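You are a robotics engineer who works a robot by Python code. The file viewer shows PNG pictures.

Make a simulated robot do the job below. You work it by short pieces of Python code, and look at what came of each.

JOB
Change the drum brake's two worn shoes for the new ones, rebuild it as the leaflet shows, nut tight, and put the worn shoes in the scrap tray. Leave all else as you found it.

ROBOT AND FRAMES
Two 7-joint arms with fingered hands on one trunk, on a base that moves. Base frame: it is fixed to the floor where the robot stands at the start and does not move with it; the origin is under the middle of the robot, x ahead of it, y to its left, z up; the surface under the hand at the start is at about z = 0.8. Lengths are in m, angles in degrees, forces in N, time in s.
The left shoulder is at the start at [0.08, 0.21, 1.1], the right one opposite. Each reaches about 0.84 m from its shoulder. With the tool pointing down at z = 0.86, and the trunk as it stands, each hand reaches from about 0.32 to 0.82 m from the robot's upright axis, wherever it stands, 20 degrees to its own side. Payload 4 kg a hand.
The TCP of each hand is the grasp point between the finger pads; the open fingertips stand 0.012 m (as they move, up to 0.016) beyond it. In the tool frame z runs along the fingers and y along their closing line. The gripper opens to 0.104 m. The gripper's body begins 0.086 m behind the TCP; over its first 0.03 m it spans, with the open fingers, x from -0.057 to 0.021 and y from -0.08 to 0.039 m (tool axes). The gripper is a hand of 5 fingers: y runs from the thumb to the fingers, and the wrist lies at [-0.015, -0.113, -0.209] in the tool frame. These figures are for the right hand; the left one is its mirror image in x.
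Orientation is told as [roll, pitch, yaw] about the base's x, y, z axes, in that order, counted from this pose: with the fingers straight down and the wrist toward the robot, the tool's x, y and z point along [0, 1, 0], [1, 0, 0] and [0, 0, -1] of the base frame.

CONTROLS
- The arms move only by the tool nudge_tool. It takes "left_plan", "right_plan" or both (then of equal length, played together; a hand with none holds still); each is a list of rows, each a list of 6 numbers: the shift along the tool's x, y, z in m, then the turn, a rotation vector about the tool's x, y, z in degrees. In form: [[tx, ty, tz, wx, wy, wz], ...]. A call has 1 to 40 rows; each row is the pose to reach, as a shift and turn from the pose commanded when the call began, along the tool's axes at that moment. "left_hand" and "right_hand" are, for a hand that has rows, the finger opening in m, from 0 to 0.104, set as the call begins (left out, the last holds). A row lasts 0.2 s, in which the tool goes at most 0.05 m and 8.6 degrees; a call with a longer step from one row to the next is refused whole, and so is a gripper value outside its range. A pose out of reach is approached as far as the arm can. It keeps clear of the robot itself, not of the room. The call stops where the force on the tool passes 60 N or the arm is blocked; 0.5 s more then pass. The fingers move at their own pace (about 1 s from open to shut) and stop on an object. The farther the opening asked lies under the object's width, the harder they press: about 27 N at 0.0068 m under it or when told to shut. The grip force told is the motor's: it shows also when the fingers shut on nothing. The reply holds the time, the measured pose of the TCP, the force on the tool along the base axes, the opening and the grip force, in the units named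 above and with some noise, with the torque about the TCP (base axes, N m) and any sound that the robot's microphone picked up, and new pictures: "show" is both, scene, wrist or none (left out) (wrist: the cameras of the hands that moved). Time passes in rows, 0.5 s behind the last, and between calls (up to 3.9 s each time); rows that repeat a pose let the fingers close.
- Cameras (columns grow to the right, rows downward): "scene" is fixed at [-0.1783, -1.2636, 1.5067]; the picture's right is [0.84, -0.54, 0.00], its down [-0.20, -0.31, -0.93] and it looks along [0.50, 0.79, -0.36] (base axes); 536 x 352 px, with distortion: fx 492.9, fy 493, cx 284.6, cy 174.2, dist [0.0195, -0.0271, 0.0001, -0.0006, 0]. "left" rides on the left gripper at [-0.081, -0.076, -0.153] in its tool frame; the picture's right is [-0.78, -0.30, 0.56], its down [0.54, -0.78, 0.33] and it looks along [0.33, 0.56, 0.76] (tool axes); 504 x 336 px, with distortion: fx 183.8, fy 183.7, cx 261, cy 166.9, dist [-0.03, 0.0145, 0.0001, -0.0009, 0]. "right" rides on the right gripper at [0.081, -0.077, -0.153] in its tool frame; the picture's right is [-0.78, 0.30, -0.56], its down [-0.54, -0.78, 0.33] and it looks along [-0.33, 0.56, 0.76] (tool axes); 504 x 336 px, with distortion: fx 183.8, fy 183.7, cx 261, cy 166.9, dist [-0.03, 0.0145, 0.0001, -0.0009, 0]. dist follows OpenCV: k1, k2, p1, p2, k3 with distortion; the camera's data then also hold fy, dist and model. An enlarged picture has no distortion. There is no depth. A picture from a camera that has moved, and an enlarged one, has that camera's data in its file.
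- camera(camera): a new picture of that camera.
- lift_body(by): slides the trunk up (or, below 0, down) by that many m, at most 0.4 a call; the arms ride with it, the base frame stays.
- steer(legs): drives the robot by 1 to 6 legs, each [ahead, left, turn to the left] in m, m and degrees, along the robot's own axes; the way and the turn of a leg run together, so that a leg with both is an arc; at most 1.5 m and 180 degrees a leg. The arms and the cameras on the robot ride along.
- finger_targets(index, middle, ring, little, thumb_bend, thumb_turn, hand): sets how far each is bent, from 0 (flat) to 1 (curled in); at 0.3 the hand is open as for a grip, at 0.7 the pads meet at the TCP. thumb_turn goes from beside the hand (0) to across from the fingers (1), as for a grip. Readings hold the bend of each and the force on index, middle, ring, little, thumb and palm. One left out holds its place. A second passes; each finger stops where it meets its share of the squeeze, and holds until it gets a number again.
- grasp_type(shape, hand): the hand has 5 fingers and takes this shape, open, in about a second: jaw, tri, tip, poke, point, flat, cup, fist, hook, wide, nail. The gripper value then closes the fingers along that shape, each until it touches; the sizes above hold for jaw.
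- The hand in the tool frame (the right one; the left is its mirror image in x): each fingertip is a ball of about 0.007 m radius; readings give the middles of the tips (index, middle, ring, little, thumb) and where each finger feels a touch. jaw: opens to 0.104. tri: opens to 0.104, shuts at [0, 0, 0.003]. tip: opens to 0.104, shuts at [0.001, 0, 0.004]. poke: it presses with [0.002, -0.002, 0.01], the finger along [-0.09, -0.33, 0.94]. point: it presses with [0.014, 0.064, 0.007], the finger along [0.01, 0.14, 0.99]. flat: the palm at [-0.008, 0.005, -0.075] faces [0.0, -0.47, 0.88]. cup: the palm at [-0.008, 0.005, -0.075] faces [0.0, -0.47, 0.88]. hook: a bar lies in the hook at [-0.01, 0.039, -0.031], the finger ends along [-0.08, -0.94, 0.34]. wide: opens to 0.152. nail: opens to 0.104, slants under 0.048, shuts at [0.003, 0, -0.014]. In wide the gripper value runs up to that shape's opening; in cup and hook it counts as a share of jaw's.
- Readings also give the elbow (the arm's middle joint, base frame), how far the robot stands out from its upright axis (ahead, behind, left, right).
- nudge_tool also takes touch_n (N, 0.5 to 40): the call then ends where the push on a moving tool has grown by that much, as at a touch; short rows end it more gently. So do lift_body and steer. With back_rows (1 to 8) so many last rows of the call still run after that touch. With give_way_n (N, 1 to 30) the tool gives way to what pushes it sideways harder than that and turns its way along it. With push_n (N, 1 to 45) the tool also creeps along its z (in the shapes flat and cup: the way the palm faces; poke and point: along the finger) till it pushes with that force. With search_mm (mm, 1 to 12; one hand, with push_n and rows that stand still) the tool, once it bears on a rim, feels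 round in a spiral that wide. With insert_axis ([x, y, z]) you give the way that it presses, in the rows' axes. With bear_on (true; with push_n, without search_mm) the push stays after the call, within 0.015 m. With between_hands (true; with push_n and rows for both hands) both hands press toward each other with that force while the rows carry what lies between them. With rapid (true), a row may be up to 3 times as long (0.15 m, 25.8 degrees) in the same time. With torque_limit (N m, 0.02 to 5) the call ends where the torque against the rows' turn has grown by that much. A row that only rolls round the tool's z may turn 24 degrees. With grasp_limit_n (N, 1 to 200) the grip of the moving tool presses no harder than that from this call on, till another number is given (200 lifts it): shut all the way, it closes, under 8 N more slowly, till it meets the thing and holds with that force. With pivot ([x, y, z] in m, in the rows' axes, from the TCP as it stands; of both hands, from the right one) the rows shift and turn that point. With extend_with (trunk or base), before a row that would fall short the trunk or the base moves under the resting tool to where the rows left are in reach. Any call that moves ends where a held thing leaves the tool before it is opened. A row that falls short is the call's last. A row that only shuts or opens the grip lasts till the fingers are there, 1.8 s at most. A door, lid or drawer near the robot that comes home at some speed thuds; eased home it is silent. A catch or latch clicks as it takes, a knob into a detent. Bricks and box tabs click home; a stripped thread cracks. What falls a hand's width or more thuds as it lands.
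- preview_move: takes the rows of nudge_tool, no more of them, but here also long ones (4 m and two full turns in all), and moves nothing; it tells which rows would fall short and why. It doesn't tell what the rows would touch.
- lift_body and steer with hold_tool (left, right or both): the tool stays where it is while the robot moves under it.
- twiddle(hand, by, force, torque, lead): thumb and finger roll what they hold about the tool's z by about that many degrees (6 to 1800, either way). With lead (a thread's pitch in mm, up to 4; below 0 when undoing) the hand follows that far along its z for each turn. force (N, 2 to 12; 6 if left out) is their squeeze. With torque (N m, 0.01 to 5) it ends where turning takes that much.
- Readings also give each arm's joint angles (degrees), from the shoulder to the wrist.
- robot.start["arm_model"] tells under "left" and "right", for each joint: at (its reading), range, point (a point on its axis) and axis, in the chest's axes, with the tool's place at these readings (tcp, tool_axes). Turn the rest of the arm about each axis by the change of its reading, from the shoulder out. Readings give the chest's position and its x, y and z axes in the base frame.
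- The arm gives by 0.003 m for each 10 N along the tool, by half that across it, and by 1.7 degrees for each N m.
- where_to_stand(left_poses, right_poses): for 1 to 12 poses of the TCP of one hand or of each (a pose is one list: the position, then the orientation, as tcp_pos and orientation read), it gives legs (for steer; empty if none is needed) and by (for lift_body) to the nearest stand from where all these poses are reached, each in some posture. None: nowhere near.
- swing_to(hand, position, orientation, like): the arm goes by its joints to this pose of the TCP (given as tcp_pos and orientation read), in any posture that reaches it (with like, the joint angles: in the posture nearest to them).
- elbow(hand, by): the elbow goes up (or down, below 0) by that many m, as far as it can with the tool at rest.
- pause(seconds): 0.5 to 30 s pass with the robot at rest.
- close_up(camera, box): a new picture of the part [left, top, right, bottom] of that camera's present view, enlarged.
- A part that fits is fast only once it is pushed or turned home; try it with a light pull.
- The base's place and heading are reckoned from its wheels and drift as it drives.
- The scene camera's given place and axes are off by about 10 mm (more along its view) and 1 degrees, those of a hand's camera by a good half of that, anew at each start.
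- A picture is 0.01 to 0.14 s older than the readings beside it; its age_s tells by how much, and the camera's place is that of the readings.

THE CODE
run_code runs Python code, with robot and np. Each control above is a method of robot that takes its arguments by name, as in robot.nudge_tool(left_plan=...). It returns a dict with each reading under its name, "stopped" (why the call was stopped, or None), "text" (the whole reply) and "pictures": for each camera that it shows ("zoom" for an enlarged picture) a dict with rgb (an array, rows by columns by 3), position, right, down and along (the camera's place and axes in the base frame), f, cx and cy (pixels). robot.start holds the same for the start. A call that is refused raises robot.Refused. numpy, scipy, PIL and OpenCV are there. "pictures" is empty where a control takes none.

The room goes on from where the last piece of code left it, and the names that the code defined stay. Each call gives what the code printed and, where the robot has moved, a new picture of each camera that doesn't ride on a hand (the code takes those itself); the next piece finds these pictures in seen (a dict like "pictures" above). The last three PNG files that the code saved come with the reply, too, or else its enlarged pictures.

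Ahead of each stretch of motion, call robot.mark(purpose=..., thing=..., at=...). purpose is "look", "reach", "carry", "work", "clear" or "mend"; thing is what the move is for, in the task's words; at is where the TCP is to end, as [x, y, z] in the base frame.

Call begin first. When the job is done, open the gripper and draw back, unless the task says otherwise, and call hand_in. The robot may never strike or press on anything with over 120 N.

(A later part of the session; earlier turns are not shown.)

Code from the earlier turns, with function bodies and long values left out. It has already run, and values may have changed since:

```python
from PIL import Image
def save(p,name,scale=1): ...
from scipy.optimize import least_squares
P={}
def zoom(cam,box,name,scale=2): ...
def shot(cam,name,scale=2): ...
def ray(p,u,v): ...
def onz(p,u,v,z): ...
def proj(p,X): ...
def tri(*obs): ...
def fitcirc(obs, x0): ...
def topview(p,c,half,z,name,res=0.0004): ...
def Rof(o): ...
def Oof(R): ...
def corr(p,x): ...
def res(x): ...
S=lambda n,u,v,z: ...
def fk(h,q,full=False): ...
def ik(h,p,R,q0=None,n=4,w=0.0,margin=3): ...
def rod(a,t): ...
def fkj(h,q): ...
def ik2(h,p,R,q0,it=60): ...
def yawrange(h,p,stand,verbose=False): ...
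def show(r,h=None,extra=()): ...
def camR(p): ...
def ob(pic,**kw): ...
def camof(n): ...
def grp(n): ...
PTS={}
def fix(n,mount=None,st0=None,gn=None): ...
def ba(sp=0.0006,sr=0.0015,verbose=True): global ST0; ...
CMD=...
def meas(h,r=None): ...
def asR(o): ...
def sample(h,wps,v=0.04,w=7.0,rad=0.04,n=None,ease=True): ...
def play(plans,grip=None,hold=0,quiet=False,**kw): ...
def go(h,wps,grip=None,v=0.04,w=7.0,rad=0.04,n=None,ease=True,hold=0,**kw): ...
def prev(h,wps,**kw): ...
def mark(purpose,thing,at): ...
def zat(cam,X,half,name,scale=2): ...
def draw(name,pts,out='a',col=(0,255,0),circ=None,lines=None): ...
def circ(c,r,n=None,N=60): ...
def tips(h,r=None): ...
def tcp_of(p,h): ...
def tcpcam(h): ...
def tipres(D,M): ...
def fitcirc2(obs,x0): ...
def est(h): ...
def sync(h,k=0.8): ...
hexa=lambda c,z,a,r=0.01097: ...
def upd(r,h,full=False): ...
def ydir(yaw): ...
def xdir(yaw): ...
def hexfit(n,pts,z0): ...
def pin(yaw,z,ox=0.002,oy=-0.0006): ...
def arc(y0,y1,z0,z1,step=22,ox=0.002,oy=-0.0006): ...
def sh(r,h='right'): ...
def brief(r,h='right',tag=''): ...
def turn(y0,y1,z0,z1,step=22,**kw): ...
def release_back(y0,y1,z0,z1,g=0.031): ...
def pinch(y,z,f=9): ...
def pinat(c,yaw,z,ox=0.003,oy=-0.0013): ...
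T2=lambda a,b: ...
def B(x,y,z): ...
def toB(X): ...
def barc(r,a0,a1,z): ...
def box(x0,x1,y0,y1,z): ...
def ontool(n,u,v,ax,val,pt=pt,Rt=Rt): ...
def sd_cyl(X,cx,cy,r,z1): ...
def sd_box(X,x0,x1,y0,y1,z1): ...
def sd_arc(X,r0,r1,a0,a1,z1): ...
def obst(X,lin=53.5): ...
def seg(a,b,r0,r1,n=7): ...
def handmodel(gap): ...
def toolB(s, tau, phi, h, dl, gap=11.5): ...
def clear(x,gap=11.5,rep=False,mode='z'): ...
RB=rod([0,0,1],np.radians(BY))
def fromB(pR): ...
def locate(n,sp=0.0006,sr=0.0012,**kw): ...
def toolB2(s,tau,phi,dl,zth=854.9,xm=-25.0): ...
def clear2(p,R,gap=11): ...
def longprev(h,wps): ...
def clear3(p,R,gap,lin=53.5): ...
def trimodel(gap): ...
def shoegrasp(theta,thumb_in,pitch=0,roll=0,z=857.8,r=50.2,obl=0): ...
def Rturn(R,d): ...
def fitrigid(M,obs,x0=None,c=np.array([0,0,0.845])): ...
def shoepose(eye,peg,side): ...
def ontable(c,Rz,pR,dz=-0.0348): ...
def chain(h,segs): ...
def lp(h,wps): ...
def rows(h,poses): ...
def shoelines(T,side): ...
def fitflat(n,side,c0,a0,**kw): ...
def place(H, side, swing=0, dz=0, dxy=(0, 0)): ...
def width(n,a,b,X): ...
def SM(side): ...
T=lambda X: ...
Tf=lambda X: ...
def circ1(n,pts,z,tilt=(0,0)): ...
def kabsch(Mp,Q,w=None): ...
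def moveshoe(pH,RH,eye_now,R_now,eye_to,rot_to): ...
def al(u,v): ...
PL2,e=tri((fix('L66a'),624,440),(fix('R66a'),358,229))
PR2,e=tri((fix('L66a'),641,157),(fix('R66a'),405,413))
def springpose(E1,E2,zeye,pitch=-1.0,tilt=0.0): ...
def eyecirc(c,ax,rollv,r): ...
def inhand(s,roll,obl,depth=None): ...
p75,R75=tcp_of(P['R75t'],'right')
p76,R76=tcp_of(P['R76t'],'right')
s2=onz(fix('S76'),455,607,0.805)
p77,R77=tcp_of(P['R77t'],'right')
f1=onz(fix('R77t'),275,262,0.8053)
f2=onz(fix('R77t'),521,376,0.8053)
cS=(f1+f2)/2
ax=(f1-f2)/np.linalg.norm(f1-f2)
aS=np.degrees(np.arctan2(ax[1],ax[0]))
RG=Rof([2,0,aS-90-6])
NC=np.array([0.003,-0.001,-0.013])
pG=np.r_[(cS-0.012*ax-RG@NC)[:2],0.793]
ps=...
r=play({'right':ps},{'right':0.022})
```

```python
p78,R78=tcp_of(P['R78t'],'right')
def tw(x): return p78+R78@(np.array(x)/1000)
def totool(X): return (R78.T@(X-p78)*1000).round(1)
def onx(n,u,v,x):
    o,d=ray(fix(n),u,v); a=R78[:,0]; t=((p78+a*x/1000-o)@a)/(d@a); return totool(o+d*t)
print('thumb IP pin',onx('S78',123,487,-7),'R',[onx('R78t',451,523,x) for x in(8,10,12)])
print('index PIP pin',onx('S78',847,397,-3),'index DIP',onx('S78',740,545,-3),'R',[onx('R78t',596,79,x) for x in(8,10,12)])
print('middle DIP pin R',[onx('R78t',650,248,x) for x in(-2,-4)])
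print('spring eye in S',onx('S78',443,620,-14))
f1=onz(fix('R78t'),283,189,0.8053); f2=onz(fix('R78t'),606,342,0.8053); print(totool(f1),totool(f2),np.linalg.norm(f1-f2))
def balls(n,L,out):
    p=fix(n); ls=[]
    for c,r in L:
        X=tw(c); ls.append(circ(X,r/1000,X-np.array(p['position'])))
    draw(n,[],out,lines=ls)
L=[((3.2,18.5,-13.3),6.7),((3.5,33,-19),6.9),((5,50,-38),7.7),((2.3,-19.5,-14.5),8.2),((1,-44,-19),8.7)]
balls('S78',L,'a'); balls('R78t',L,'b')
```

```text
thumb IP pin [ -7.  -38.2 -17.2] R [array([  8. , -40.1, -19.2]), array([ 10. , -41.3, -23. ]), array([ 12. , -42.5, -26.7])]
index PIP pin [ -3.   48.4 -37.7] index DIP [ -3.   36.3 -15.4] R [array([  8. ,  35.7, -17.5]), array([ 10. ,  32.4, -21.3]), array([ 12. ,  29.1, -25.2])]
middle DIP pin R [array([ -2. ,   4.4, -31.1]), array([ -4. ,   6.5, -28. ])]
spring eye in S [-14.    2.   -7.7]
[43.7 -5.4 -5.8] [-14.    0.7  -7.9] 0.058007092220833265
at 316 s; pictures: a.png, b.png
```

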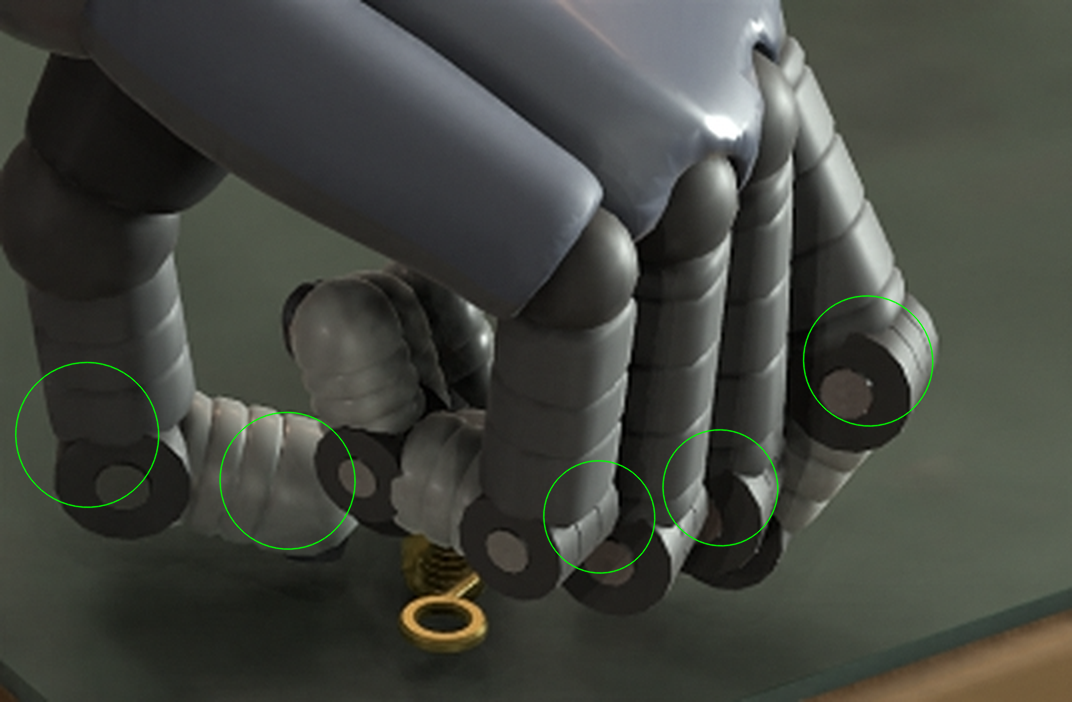

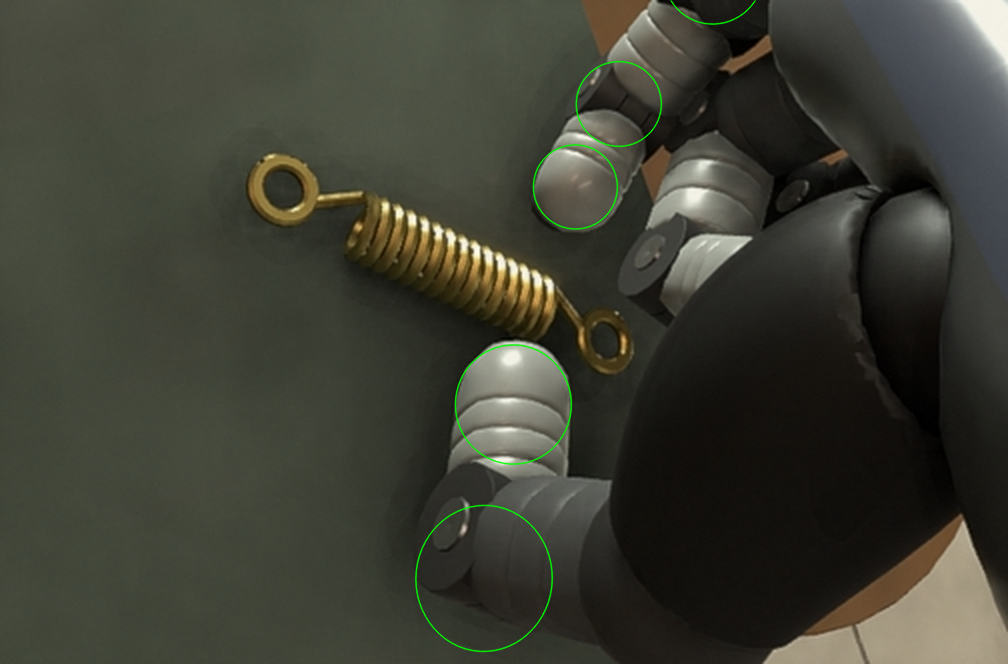

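```python
def nailmodel(gap):
    d=(gap-10)/2
    I=np.r_[seg([3.2,12.3+d,-13.5],[2.3,28.5+d,-17.3],6.8,7.0),seg([2.3,28.5+d,-17.3],[3.5,42+d,-37],7.0,7.7),seg([3.5,42+d,-37],[8,27,-72],7.7,8.5)]
    T=np.r_[seg([2.3,-13.5-d,-14.3],[-0.5,-33.5-d,-18],8.2,8.7),seg([-0.5,-33.5-d,-18],[0,-40-d*.5,-50],8.7,10)]
    F=np.r_[seg([-11,4.7,-29.6],[-12,28,-35],7,7.5),seg([-12,28,-35],[-10,27,-75],7.5,8),seg([-27,0,-37],[-28,23,-39],7,7.5),seg([-41,-6.5,-46],[-43,14.4,-42],6.5,7)]
    return {'index':I,'thumb':T,'fold':F}
def clearN(p,R,gap=10,lim=3):
    out={}
    for nm,S in nailmodel(gap).items():
        X=S[:,:3]@R.T+p
        for k,v in obst(X,54.5).items(): out[nm+'-'+k]=round(float((v-S[:,3]).min()),1)
    return {k:v for k,v in out.items() if v<lim}
def inhandN(s,roll,obl):
    R=Rof([roll,0,obl]); c=R@np.array([2.8,-0.6,-13.8]); p=np.array([-c[0],-s-c[1],2.5+0.06*abs(roll)-c[2]])
    return R.T@(np.array([0,29,0])-p),R.T@(np.array([0,-29,0])-p)
for s_,roll,obl,zR,zL,pit in [(12,2,-6,855,859,0),(12,2,-6,855,859,-8),(12,2,-10,855,859,-8),(13,2,-8,855,859,-8),(12,2,-10,856,858,-10),(12,2,-10,854,858,-10),(12,2,-10,856,858,-14),(11,2,-12,856,858,-12),(13,2,-6,856,858,-14),(10,2,-15,856,858,-12),(12,2,-6,857,858,-18),(12,2,0,857,858,-18)]:
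    a,b=inhandN(s_,roll,obl)
    p,R=springpose(a/1000,b/1000,(zR+zL)/2000,pit,(zL-zR)/58)
    print(s_,roll,obl,zR,zL,pit,(toB(p)*1000).round(1),Oof(RB.T@R).round(1),clearN(toB(p)*1000,RB.T@R,10),min(clearN(toB(p)*1000,RB.T@R,14,99).values()))
```

```text
12 2 -6 855 859 0 [-24.8 -13.2 844.8] [ 6.   0.  -6.4] {'index-spindle': -1.2, 'index-stud': 2.0, 'thumb-rim': 2.4} -1.3
12 2 -6 855 859 -8 [-23.2 -13.2 844.9] [ 6.9 -8.  -7. ] {'index-spindle': -0.8, 'index-stud': 2.4, 'thumb-rim': 2.5} -1.0
12 2 -10 855 859 -8 [-23.3 -13.2 844.9] [  7.5  -8.  -11.1] {'index-spindle': 0.8} 0.7
13 2 -8 855 859 -8 [-23.3 -14.2 844.9] [ 7.2 -8.  -9.1] {'index-spindle': 1.0, 'thumb-rim': 2.1} 0.8
12 2 -10 856 858 -10 [-23.  -13.7 845.5] [  5.8 -10.  -10.9] {'index-spindle': 0.7} 0.5
12 2 -10 854 858 -10 [-22.9 -13.2 844. ] [  7.9 -10.  -11.3] {'index-spindle': 1.0, 'thumb-cam': 1.9} 0.8
12 2 -10 856 858 -14 [-22.2 -13.7 845.6] [  6.6 -14.  -11.2] {'index-spindle': 1.2, 'thumb-cam': 1.7} 0.9
11 2 -12 856 858 -12 [-22.7 -12.7 845.6] [  6.7 -12.  -13.1] {'index-spindle': 0.7, 'thumb-cam': 1.5} 0.5
13 2 -6 856 858 -14 [-22.1 -14.6 845.6] [  5.6 -14.   -7.1] {'index-spindle': 0.7, 'thumb-rim': 1.6} 0.4
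10 2 -15 856 858 -12 [-22.7 -11.7 845.6] [  7.4 -12.  -16.2] {'index-spindle': 0.9, 'thumb-cam': 0.8} 0.4
12 2 -6 857 858 -18 [-21.4 -13.8 846.7] [  5. -18.  -7.] {'index-spindle': 0.7, 'index-stud': 2.0, 'thumb-cam': 2.1, 'thumb-rim': 2.6} 0.3
12 2 0 857 858 -18 [-21.2 -13.8 846.7] [  3.  -18.   -0.7] {'index-spindle': -0.9, 'index-stud': -1.7, 'thumb-rim': 0.9} -1.5
at 316 s; pictures: none, as the robot has not moved
```

```python
cS=(f1+f2)/2; ax=(f1-f2)/np.linalg.norm(f1-f2); nrm=np.array([ax[1],-ax[0],0]); aS=np.degrees(np.arctan2(ax[1],ax[0]))
RG=Rof([2,0,aS-90-8.5])
pG=np.r_[(cS-0.0123*ax-RG@np.array([0.0028,-0.0004,-0.0138]))[:2],p78[2]-0.003]; print(pG-p78,aS)
CMD['right']=[p78.copy(),R78.copy()]
r=play({'right':[(pG,RG)]*4},push_n=3); sh(r)
r=play({'right':[tuple(CMD['right'])]*5},{'right':0.0},push_n=3,grasp_limit_n=5); sh(r)
zoom('right',[215,150,305,250],'R79t')
zoom('scene',[298,236,346,268],'S79')
```

```text
[-0.0005  0.0005 -0.003 ] 51.3456692664879
t 317.5 stopped: None
  right pos [0.5399, -0.3411, 0.7931] ori [2.0, -0.2, -47.3] F [0.7, -0.1, 3.8] M [0.03, 0.02, -0.02] gap 0.0226 grip 0.0 ff [1.5, 0.0, 0.0, 0.0, 0.9, 0.0]
  + left_mean force [-0.1, 0.0, -0.08]
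  + right_mean force [0.23, -0.23, 2.28]
  + right_touch [[0.0064, 0.0138, -0.0071], None, None, None, [-0.0003, -0.0199, -0.0071]]
  + right joints allow a turn about the tool's z of [50.0, -230.0]
    meas-cmd mm [0. 0. 0.] deg [-0.15 -0.14 -0.15] q [83.5, 2.8, -40.3, 125.1, 0.8, -90.0, 5.6] chest z 1.1042
    tips [0.0022, 0.0181, -0.0144] [0.0023, -0.019, -0.0149] touch [[0.0064, 0.0138, -0.0071], None, None, None, [-0.0003, -0.0199, -0.0071]] meanF [0.23, -0.23, 2.28]
t 319.0 stopped: None
  right pos [0.5394, -0.341, 0.7927] ori [2.0, -0.1, -47.3] F [-0.2, -0.7, 2.5] M [-0.03, -0.02, -0.04] gap 0.0084 grip 5.0 ff [4.6, 0.0, 0.1, 0.1, 2.7, 0.0]
  + left_mean force [0.01, 0.27, -0.15]
  + right_mean force [0.08, -0.5, 3.19]
  + right_touch [[0.0039, 0.0088, -0.0114], None, None, None, [0.0032, -0.0062, -0.0149]]
  + right joints allow a turn about the tool's z of [50.0, -230.0]
    meas-cmd mm [0. 0. 0.] deg [-0.07 -0.07 -0.15] q [83.5, 2.7, -40.2, 125.2, 0.7, -90.0, 5.5] chest z 1.1042
    tips [0.004, 0.0101, -0.0146] [0.0022, -0.0117, -0.0164] touch [[0.0039, 0.0088, -0.0114], None, None, None, [0.0032, -0.0062, -0.0149]] meanF [0.08, -0.5, 3.19]
at 319 s; pictures: scene, R79t.png, S79.png
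```

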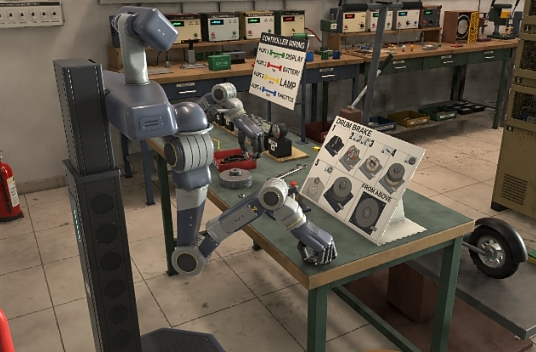

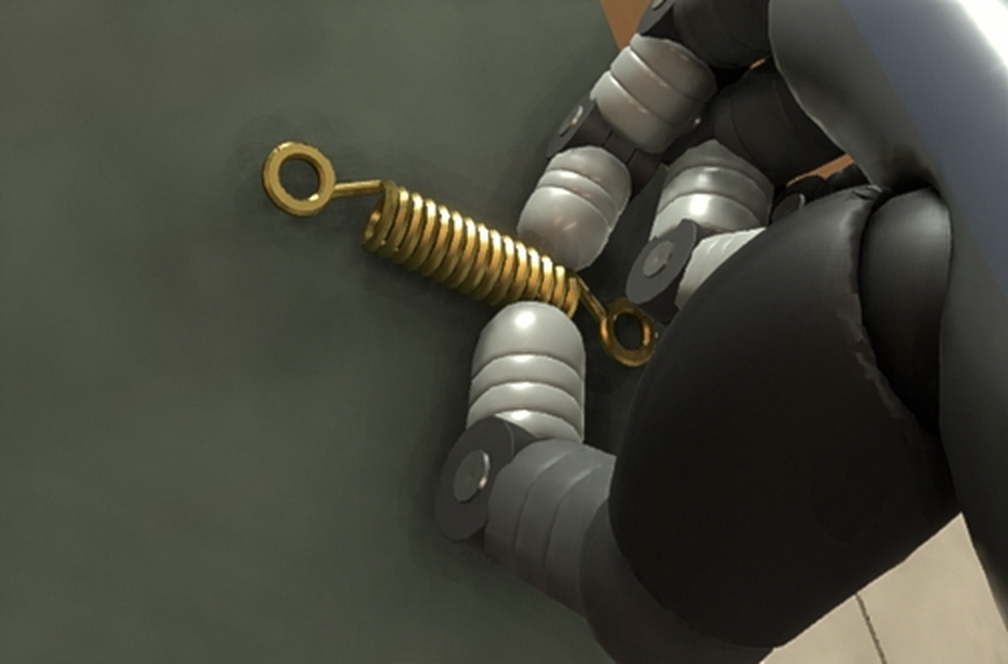

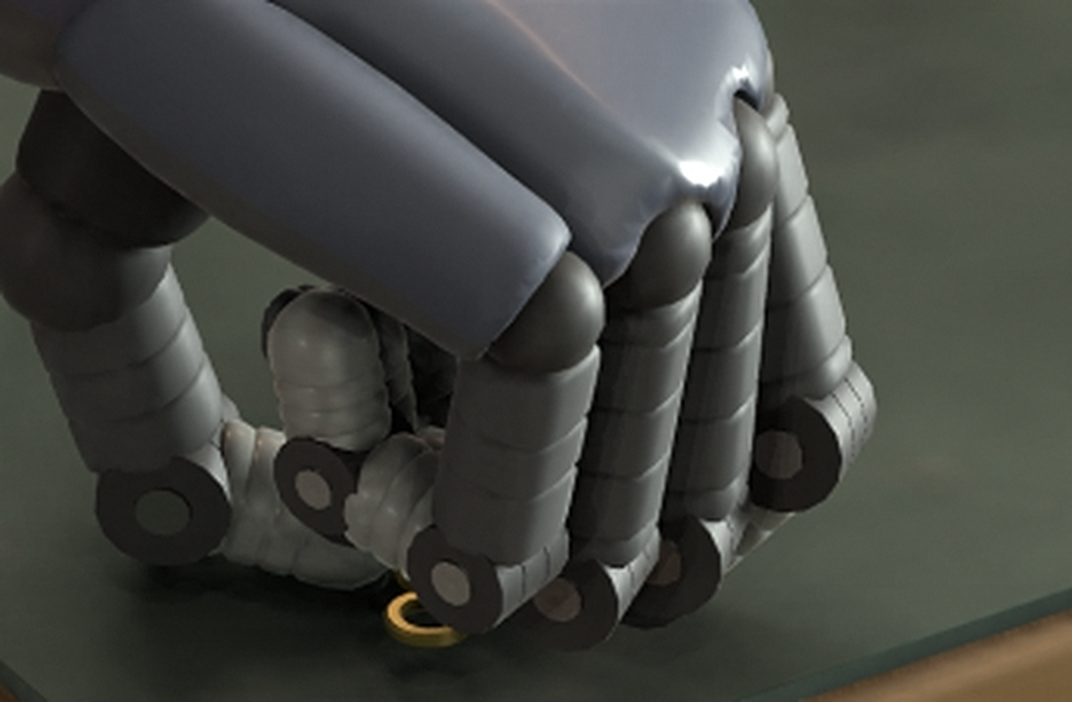

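```python
p79,R79=tcp_of(P['R79t'],'right'); print(p79,Oof(R79))
f1=onz(fix('R79t'),298,178,0.8053); f2=onz(fix('R79t'),629,331,0.8053); E1=R79.T@(f1-p79); E2=R79.T@(f2-p79); print(E1*1000,E2*1000,np.linalg.norm(E1-E2))
CMD['right']=[p79-[0,0,0.001],R79.copy()]
r=play({'right':[(p79+[0,0,z],R79) for z in(0.002,0.008,0.016)]}); sh(r)
zoom('right',[215,150,305,250],'R80t')
zoom('scene',[298,236,346,268],'S80')
```

```text
[ 0.5387 -0.3418  0.7915] [  2.0259  -0.081  -47.3726]
[ 44.0533  -6.0961 -12.2229] [-13.425    0.9403 -14.2463] 0.05794267115449182
t 320.8 stopped: None
  right pos [0.5398, -0.3423, 0.8078] ori [2.0, 0.0, -47.3] F [0.0, -0.2, -0.6] M [0.01, 0.0, -0.01] gap 0.0061 grip 5.6 ff [3.9, 0.0, 0.1, 0.1, 3.9, 0.0]
  + right_touch [[0.0032, 0.0044, -0.0151], None, None, None, [0.0034, -0.0062, -0.0138]]
  + right joints allow a turn about the tool's z of [40.0, -230.0]
    meas-cmd mm [ 1.1 -0.5  0.3] deg [0.04 0.07 0.07] q [82.4, 6.5, -40.1, 126.4, 2.2, -94.2, 7.7] chest z 1.1042
    tips [0.004, 0.0086, -0.0136] [0.0029, -0.0123, -0.0148] touch [[0.0032, 0.0044, -0.0151], None, None, None, [0.0034, -0.0062, -0.0138]] meanF None
at 321 s; pictures: scene, R80t.png, S80.png
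```

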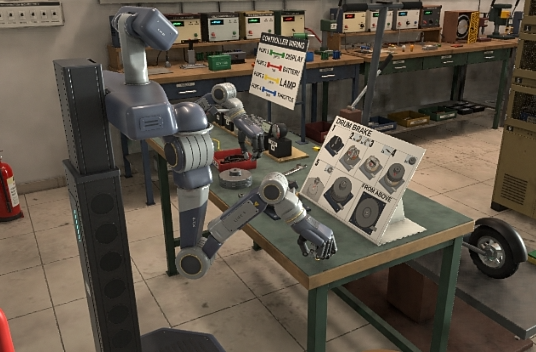

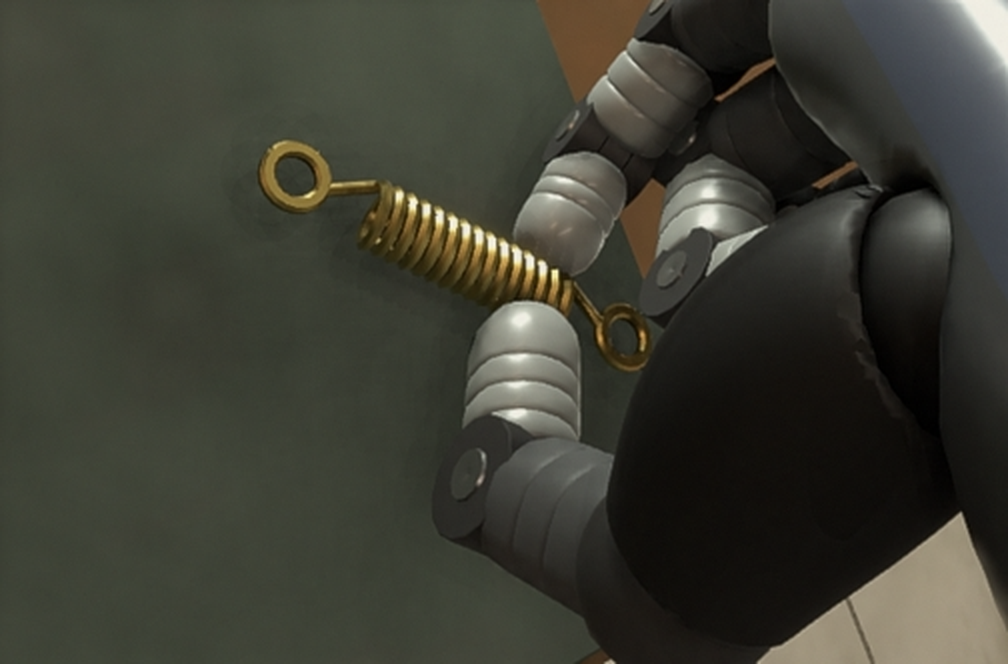

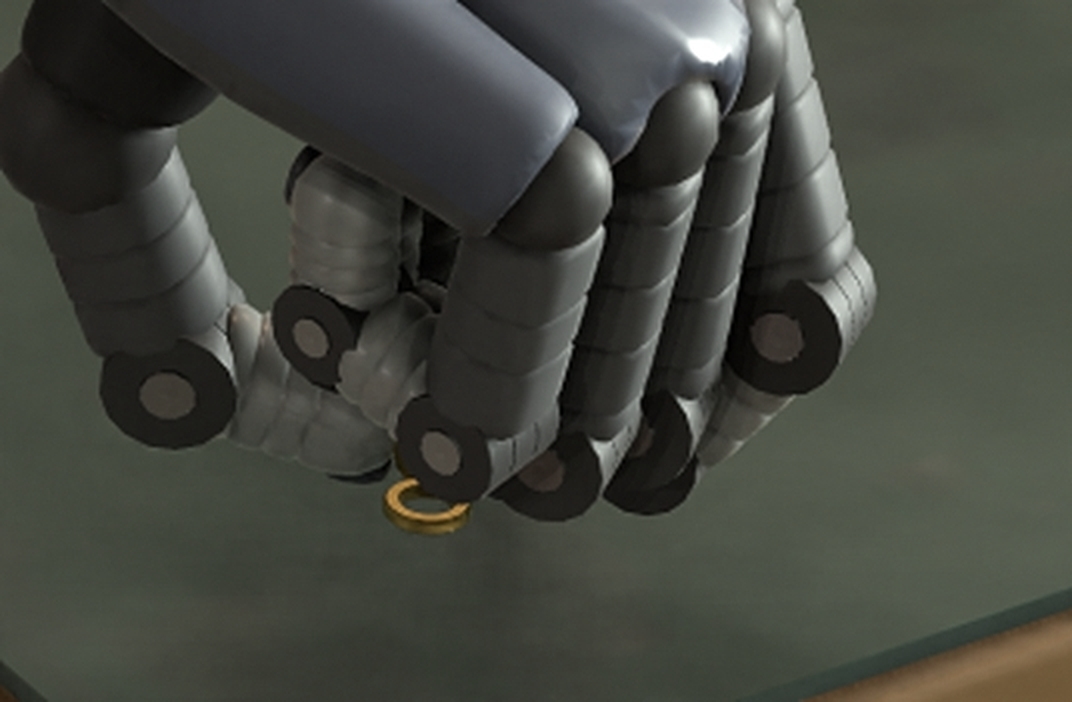

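```python
p80,R80=tcp_of(P['R80t'],'right')
def eyes_in_hand(n,uv1,uv2,prior1,prior2):
    p,R=tcp_of(P[n],'right'); cam=fix(n)
    def f(x): return np.r_[(proj(cam,p+R@x[:3])[0]-uv1)/1.0,(proj(cam,p+R@x[3:])[0]-uv2)/1.0,(np.linalg.norm(x[:3]-x[3:])-0.058)/0.0002,(x[:3]-prior1)/0.002,(x[3:]-prior2)/0.001]
    s=least_squares(f,np.r_[prior1,prior2],x_scale=0.001); return s.x[:3],s.x[3:]
E1,E2=eyes_in_hand('R80t',(294,176),(623,337),E1,E2); print(E1*1000,E2*1000)
for zR,zL,pit in((855,858.5,-8),(855,858.5,-11),(854,858,-11),(855,858.5,-14)):
    p,R=springpose(E1,E2,(zR+zL)/2000,pit,(zL-zR)/58); print(zR,zL,pit,(toB(p)*1000).round(1),Oof(RB.T@R).round(1),clearN(toB(p)*1000,RB.T@R,8),min(clearN(toB(p)*1000,RB.T@R,13,99).values()))
pS,RS=springpose(E1,E2,0.85675,-11,3.5/58)
CMD['right']=[p80.copy(),R80.copy()]
wps=[(p80+[0.02,0.04,0.04],Rturn(R80,5)),((0.60,-0.11,0.92),RS),(pS+[-0.004,-0.008,0.05],RS),(pS+[-0.0015,-0.003,0.012],RS)]
r=prev('right',wps,v=0.025,rad=0.02)
for p,R in sample('right',wps,v=0.025,rad=0.02)[-8:]: print(toB(p).round(4),clearN(toB(p)*1000,RB.T@R,8,5))
```

```text
[ 44.5893  -5.9726 -11.8743] [-13.0994  -0.1198 -13.5866]
855 858.5 -8 [-21.9 -14.4 843. ] [ 6.  -8.  -6.7] {'index-spindle': -0.1, 'thumb-rim': 1.3} -0.3
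855 858.5 -11 [-21.2 -14.5 843.2] [  6.4 -11.   -7. ] {'index-spindle': 0.0, 'thumb-rim': 1.3} -0.2
854 858 -11 [-21.2 -14.3 842.3] [  6.9 -11.   -7.1] {'index-spindle': 0.1, 'thumb-cam': 2.5, 'thumb-rim': 1.3, 'thumb-web': 2.4} -0.1
855 858.5 -14 [-20.5 -14.5 843.4] [  6.8 -14.   -7.3] {'index-spindle': 0.2, 'thumb-cam': 2.3, 'thumb-rim': 1.3, 'thumb-web': 2.2} -0.0
18 rows: every row is in reach
right fingertips at the last pose, as now bent (base frame): [[0.631, -0.017, 0.871], [0.609, -0.03, 0.909], [0.602, -0.047, 0.913], [0.599, -0.059, 0.917], [0.61, -0.014, 0.867]]
[-0.0463 -0.1301  0.9124] {}
[-0.0422 -0.1064  0.9167] {}
[-0.0374 -0.0829  0.9118] {}
[-0.0326 -0.0598  0.9047] {}
[-0.0277 -0.0369  0.8972] {}
[-0.0241 -0.0214  0.8794] {}
[-0.023  -0.0185  0.8625] {}
[-0.0225 -0.0175  0.8552] {'thumb-rim': 2.5}
at 321 s; pictures: scene
```

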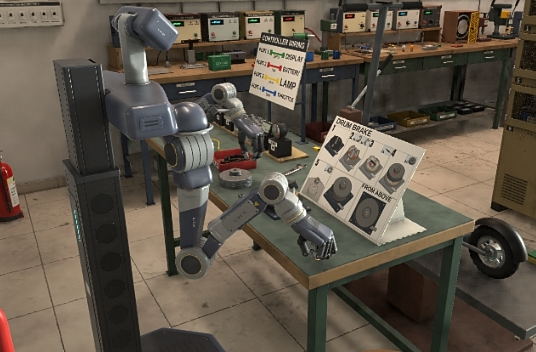

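```python
wps=[(p80+[0.02,0.04,0.04],Rturn(R80,5)),((0.60,-0.11,0.92),RS),(pS+[-0.004,-0.008,0.05],RS),(pS+[-0.0015,-0.002,0.016],RS)]
mark('carry','spring',pS)
r=go('right',wps,v=0.025,rad=0.02); sh(r); print(r['right_elbow'])
zoom('right',[215,150,305,250],'R81t')
zat('left',B(-0.02,0.0,0.865),42,'L81a')
```

```text
t 324.8 stopped: None
  right pos [0.6253, -0.0166, 0.8584] ori [6.4, -10.9, -9.7] F [0.2, 0.1, 0.2] M [0.01, -0.01, 0.0] gap 0.006 grip 5.3 ff [3.8, 0.1, 0.1, 0.1, 3.8, 0.0]
  + right_touch [[0.0031, 0.0038, -0.0141], None, None, None, [0.0028, -0.006, -0.0144]]
  + right joints allow a turn about the tool's z of [20.0, -260.0]
    meas-cmd mm [ 0.2  1.6 -0.8] deg [0.02 0.1  0.17] q [38.2, 18.3, -71.6, 131.1, -12.5, -98.2, 43.5] chest z 1.104
    tips [0.004, 0.0086, -0.0136] [0.0029, -0.0123, -0.0148] touch [[0.0031, 0.0038, -0.0141], None, None, None, [0.0028, -0.006, -0.0144]] meanF None
[0.3462, -0.1913, 0.8197]
at 325 s; pictures: scene, R81t.png, L81a.png
```

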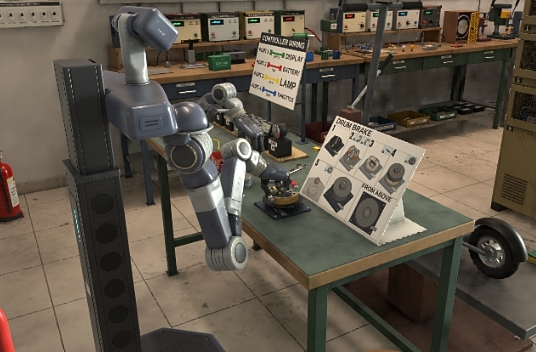

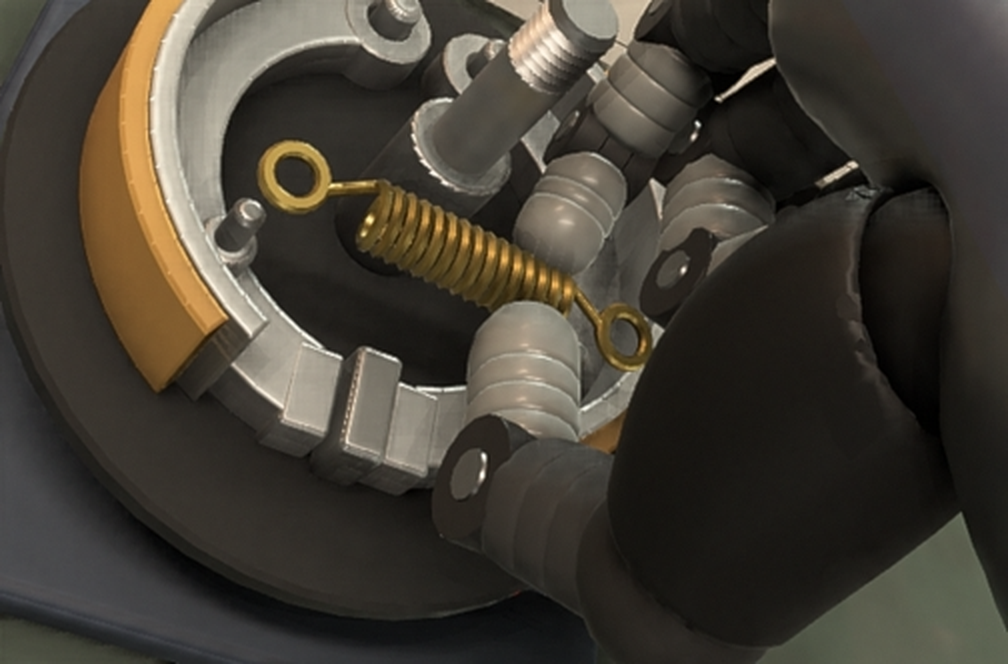

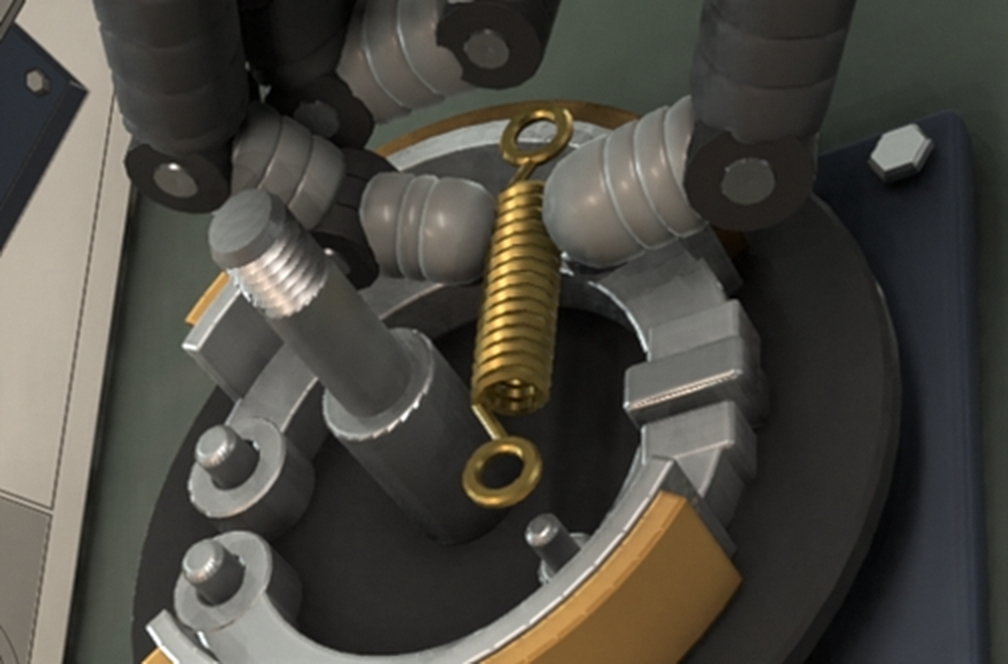

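```python
PTS['pegL']=PL2.copy(); PTS['pegR']=PR2.copy()
pL,RL=locate('L81a',stud=(241,226),bNR=(901,151),ancL=(202,561),ancR=(215,447),pegL=(542,529))
pR_,RR_=locate('R81t',stud=(583,9),ancL=(401,8),pegL=(250,210))
g1,er=tri((fix('L81a'),502,471),(fix('R81t'),294,176)); print('eye L',toB(g1)*1000,er)
g2,er=tri((fix('L81a'),537,136),(fix('R81t'),624,337)); print('eye R',toB(g2)*1000,er,np.linalg.norm(g1-g2))
print('pegs',toB(PL2)*1000,toB(PR2)*1000)
ax=(g1-g2)/np.linalg.norm(g1-g2); ims=[]
for rv in (-20,-10,0,10):
    n=rod(ax,np.radians(rv))@np.cross(np.cross(ax,[0,0,1]),ax)
    draw('L81a',[],'t',lines=[circ(c,0.0043,n) for c in(g1,g2)]); im=np.array(Image.open('t.png')); ims.append(np.vstack([im[85:185,480:590],im[420:520,447:557]]))
Image.fromarray(np.hstack(ims)).resize((1320,600),Image.LANCZOS).save('a.png')
```

```text
locate L81a tcp [0.6299 0.1712 0.9298] [ -0.06  -0.3  -65.09] res [ 0.5 -3.2 -0.5 -1.  -0.8  1.1 -0.9  0.2  1.4  2.5]
locate R81t tcp [ 0.624  -0.0177  0.8593] [  6.33 -10.88  -9.63] res [ 2.3  2.1  0.3 -4.4 -3.4  1.3]
eye L [-24.3684  26.6538 870.5592] [0.0001, 0.0001]
eye R [-25.3226 -32.5481 867.7305] [0.0001, 0.0001] 0.05927711294741879
pegs [-24.9428  29.1621 858.8781] [-25.3434 -28.4475 858.9762]
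at 325 s; pictures: t.png, a.png
```

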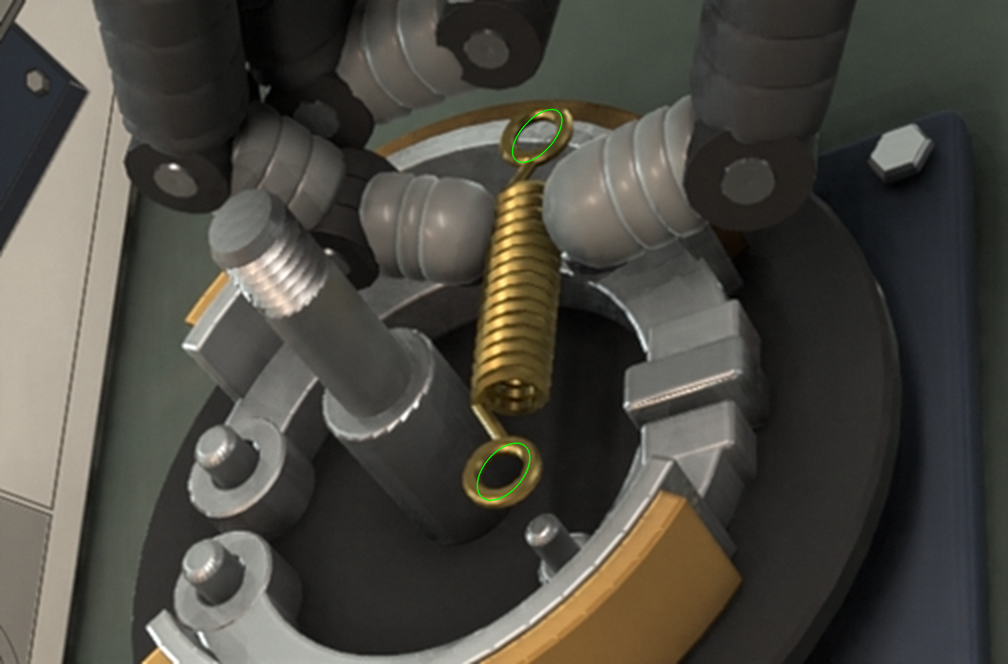

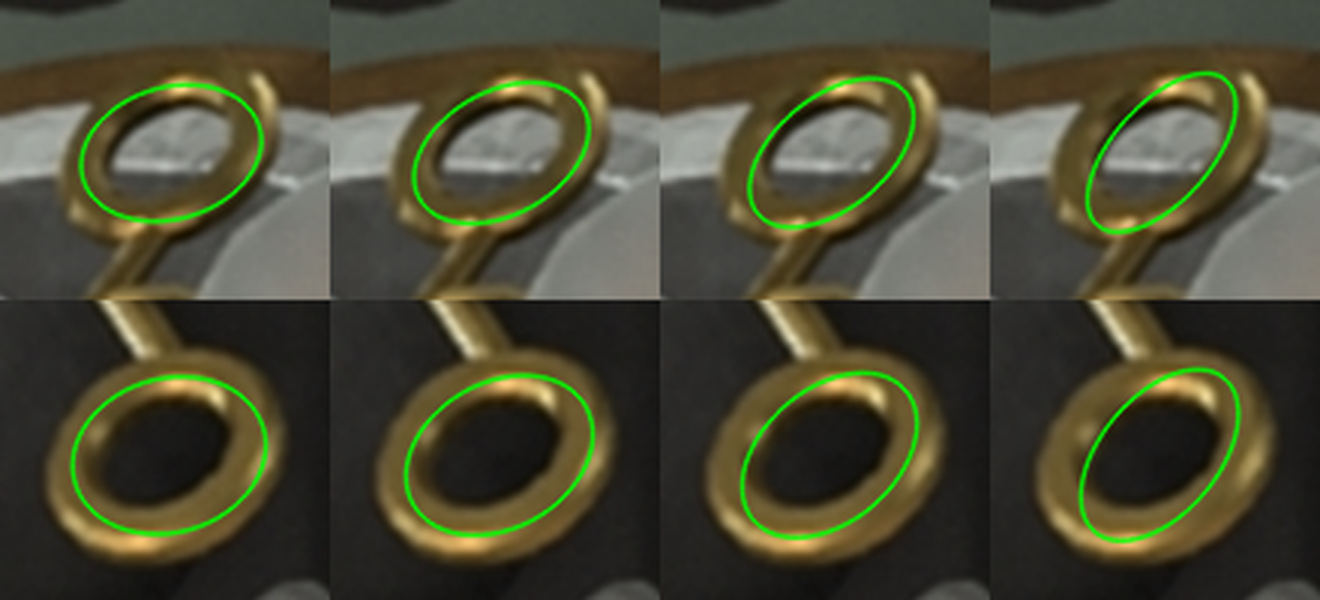

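```python
zoom('right',[195,135,305,245],'R81w')
print(toB(pR_+RR_@E1)*1000,toB(pR_+RR_@E2)*1000, proj(fix('L81a'),np.array([pR_+RR_@E1,pR_+RR_@E2])))
draw('R81w',[PTS[k] for k in('stud','ancL','ancR','pegL','bNL','bFL','camNL')],'a')
```

```text
[-27.5838  27.6779 874.5589] [-27.765  -30.2269 871.09  ] [[511.0762 454.6806]
 [541.3234 126.5297]]
at 325 s; pictures: R81w.png, a.png
```

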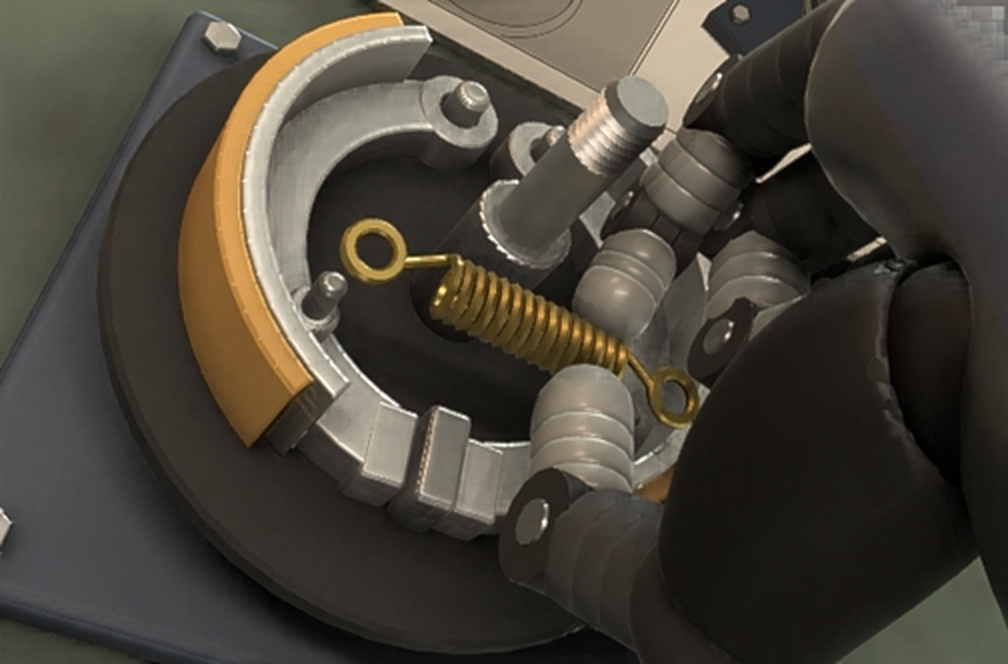

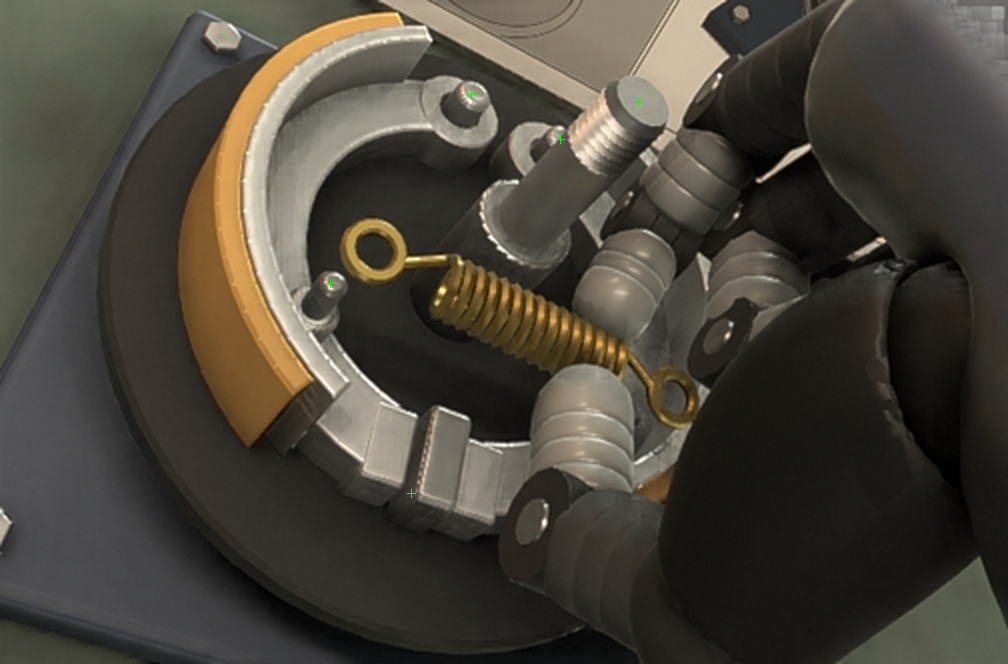

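```python
zat('scene',B(-0.02,0.0,0.868),18,'S81')
draw('S81',[PTS[k] for k in('stud','pegL','pegR','ancR')]+[g1,g2],'a')
draw('S81',[pR_+RR_@E1,pR_+RR_@E2],'b',col=(255,0,0))
```

```text
at 325 s; pictures: S81.png, a.png, b.png
```

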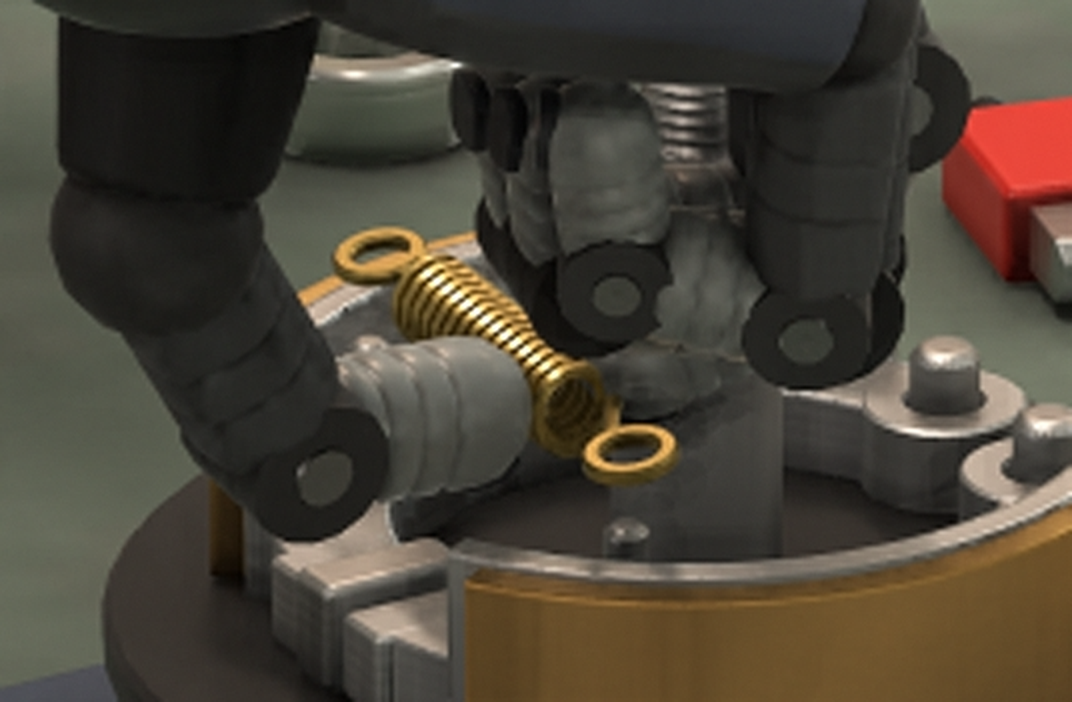

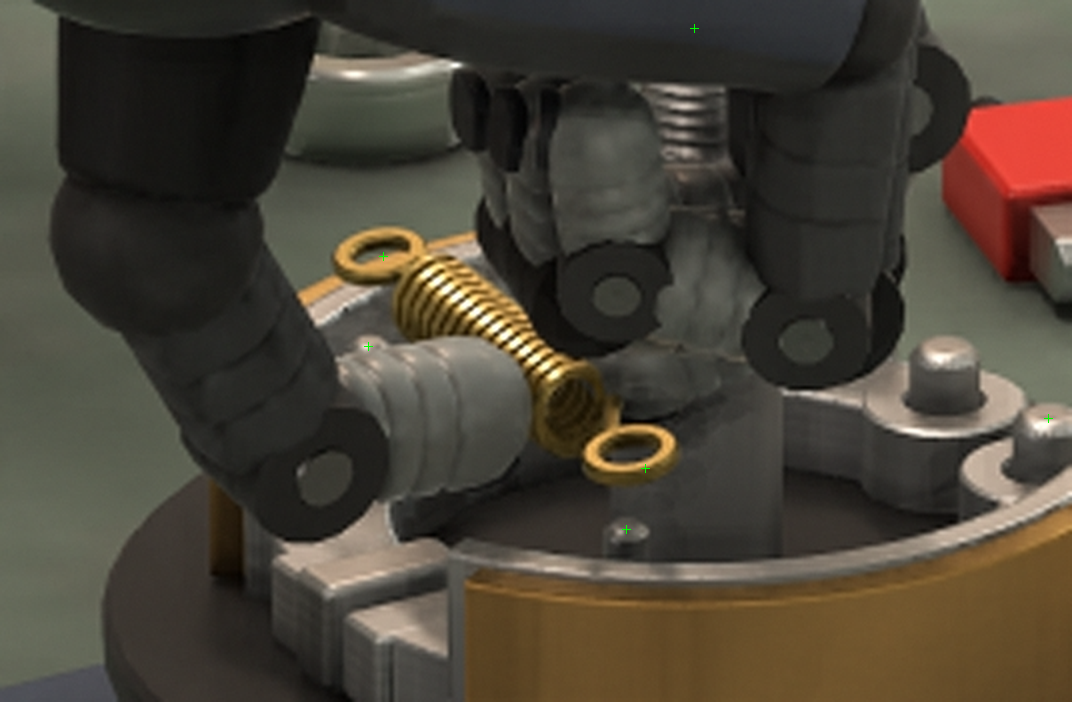

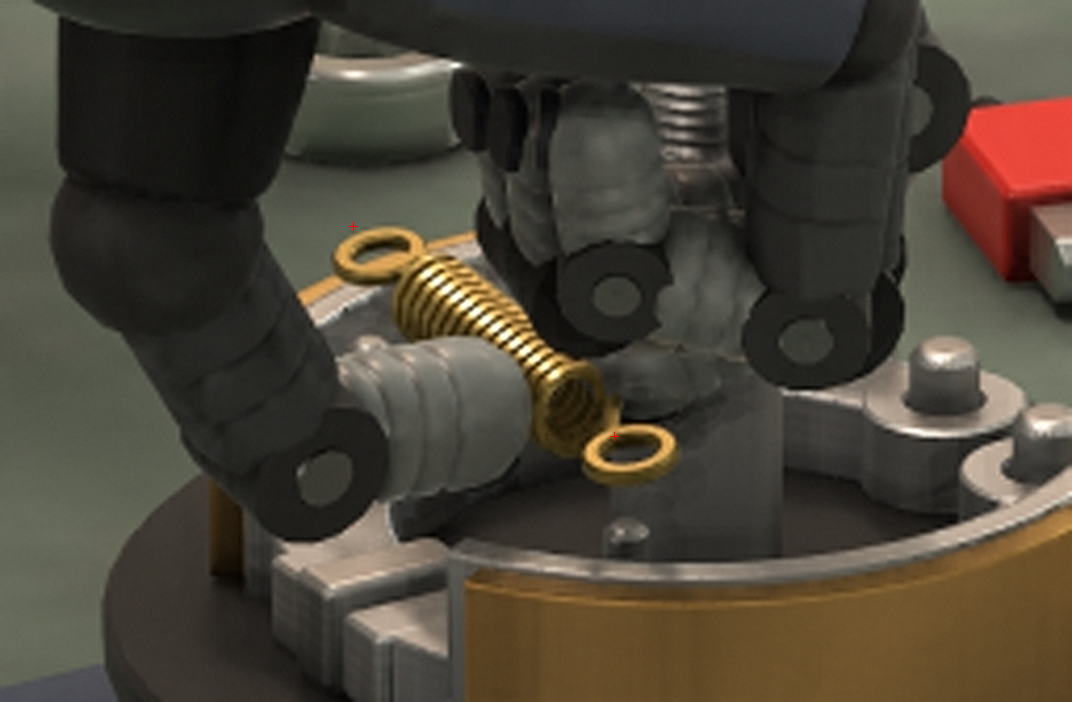

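```python
pR_,RR_=locate('R81w',stud=(638,102),ancL=(473,95),pegL=(334,282),bFL=(221,36))
def eyes3(o1,o2,x0):
    def f(x):
        out=[(proj(fix(n),x[:3])[0]-(u,v))/s for n,u,v,s in o1]+[(proj(fix(n),x[3:])[0]-(u,v))/s for n,u,v,s in o2]
        return np.r_[np.concatenate(out),(np.linalg.norm(x[:3]-x[3:])-0.058)/0.0002]
    s=least_squares(f,x0,x_scale=0.001); print('eyeL',(toB(s.x[:3])*1000).round(2),'eyeR',(toB(s.x[3:])*1000).round(2),s.fun.round(1)); return s.x[:3],s.x[3:]
g1,g2=eyes3([('L81a',502,471,2),('R81t',294,176,2),('S81',377.5,260,2)],[('L81a',537,136,2),('R81t',624,337,2),('S81',628.5,459,2)],np.r_[g1,g2])
E1=RR_.T@(g1-pR_); E2=RR_.T@(g2-pR_); print(E1*1000,E2*1000)
for zR,zL,pit in((855,858,-11),(855,857,-11),(854,857,-11),(854,856,-11),(853,856,-9)):
    p,R=springpose(E1,E2,(zR+zL)/2000,pit,(zL-zR)/58); p=p+RB@[-0.0005,-0.0004,0]; print(zR,zL,pit,(toB(p)*1000).round(1),Oof(RB.T@R).round(1),clearN(toB(p)*1000,RB.T@R,8),min(clearN(toB(p)*1000,RB.T@R,13,99).values()))
```

```text
locate R81w tcp [ 0.6243 -0.0176  0.859 ] [  6.3  -10.84  -9.62] res [ 1.9 -0.9 -1.1 -1.1 -2.8  1.3  0.9  0.5]
eyeL [-24.63  26.77 870.41] eyeR [-26.3  -31.22 868.74] [ 1.5  0.5 -0.   0.8  1.4 -1.2  1.2 -0.2 -1.3  0.5  1.1 -1.   0.2]
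[43.4604 -3.9545 -7.7025] [-14.2643   0.7853 -11.4406]
855 858 -11 [-23.2 -13.5 845.6] [  7.7 -11.   -5.8] {'index-spindle': -0.2, 'index-stud': 2.6, 'thumb-rim': 1.5} -0.5
855 857 -11 [-23.3 -13.7 845.3] [  6.7 -11.   -5.6] {'index-spindle': -0.4, 'index-stud': 2.5, 'thumb-rim': 1.5} -0.7
854 857 -11 [-23.2 -13.5 844.6] [  7.7 -11.   -5.8] {'index-spindle': -0.4, 'index-stud': 2.6, 'thumb-rim': 1.5} -0.6
854 856 -11 [-23.3 -13.7 844.3] [  6.7 -11.   -5.6] {'index-spindle': -0.6, 'index-stud': 2.5, 'thumb-rim': 1.5} -0.8
853 856 -9 [-23.6 -13.5 843.5] [ 7.5 -9.  -5.6] {'index-spindle': -0.6, 'index-stud': 2.6, 'thumb-rim': 1.5} -0.8
at 325 s; pictures: none, as the robot has not moved
```

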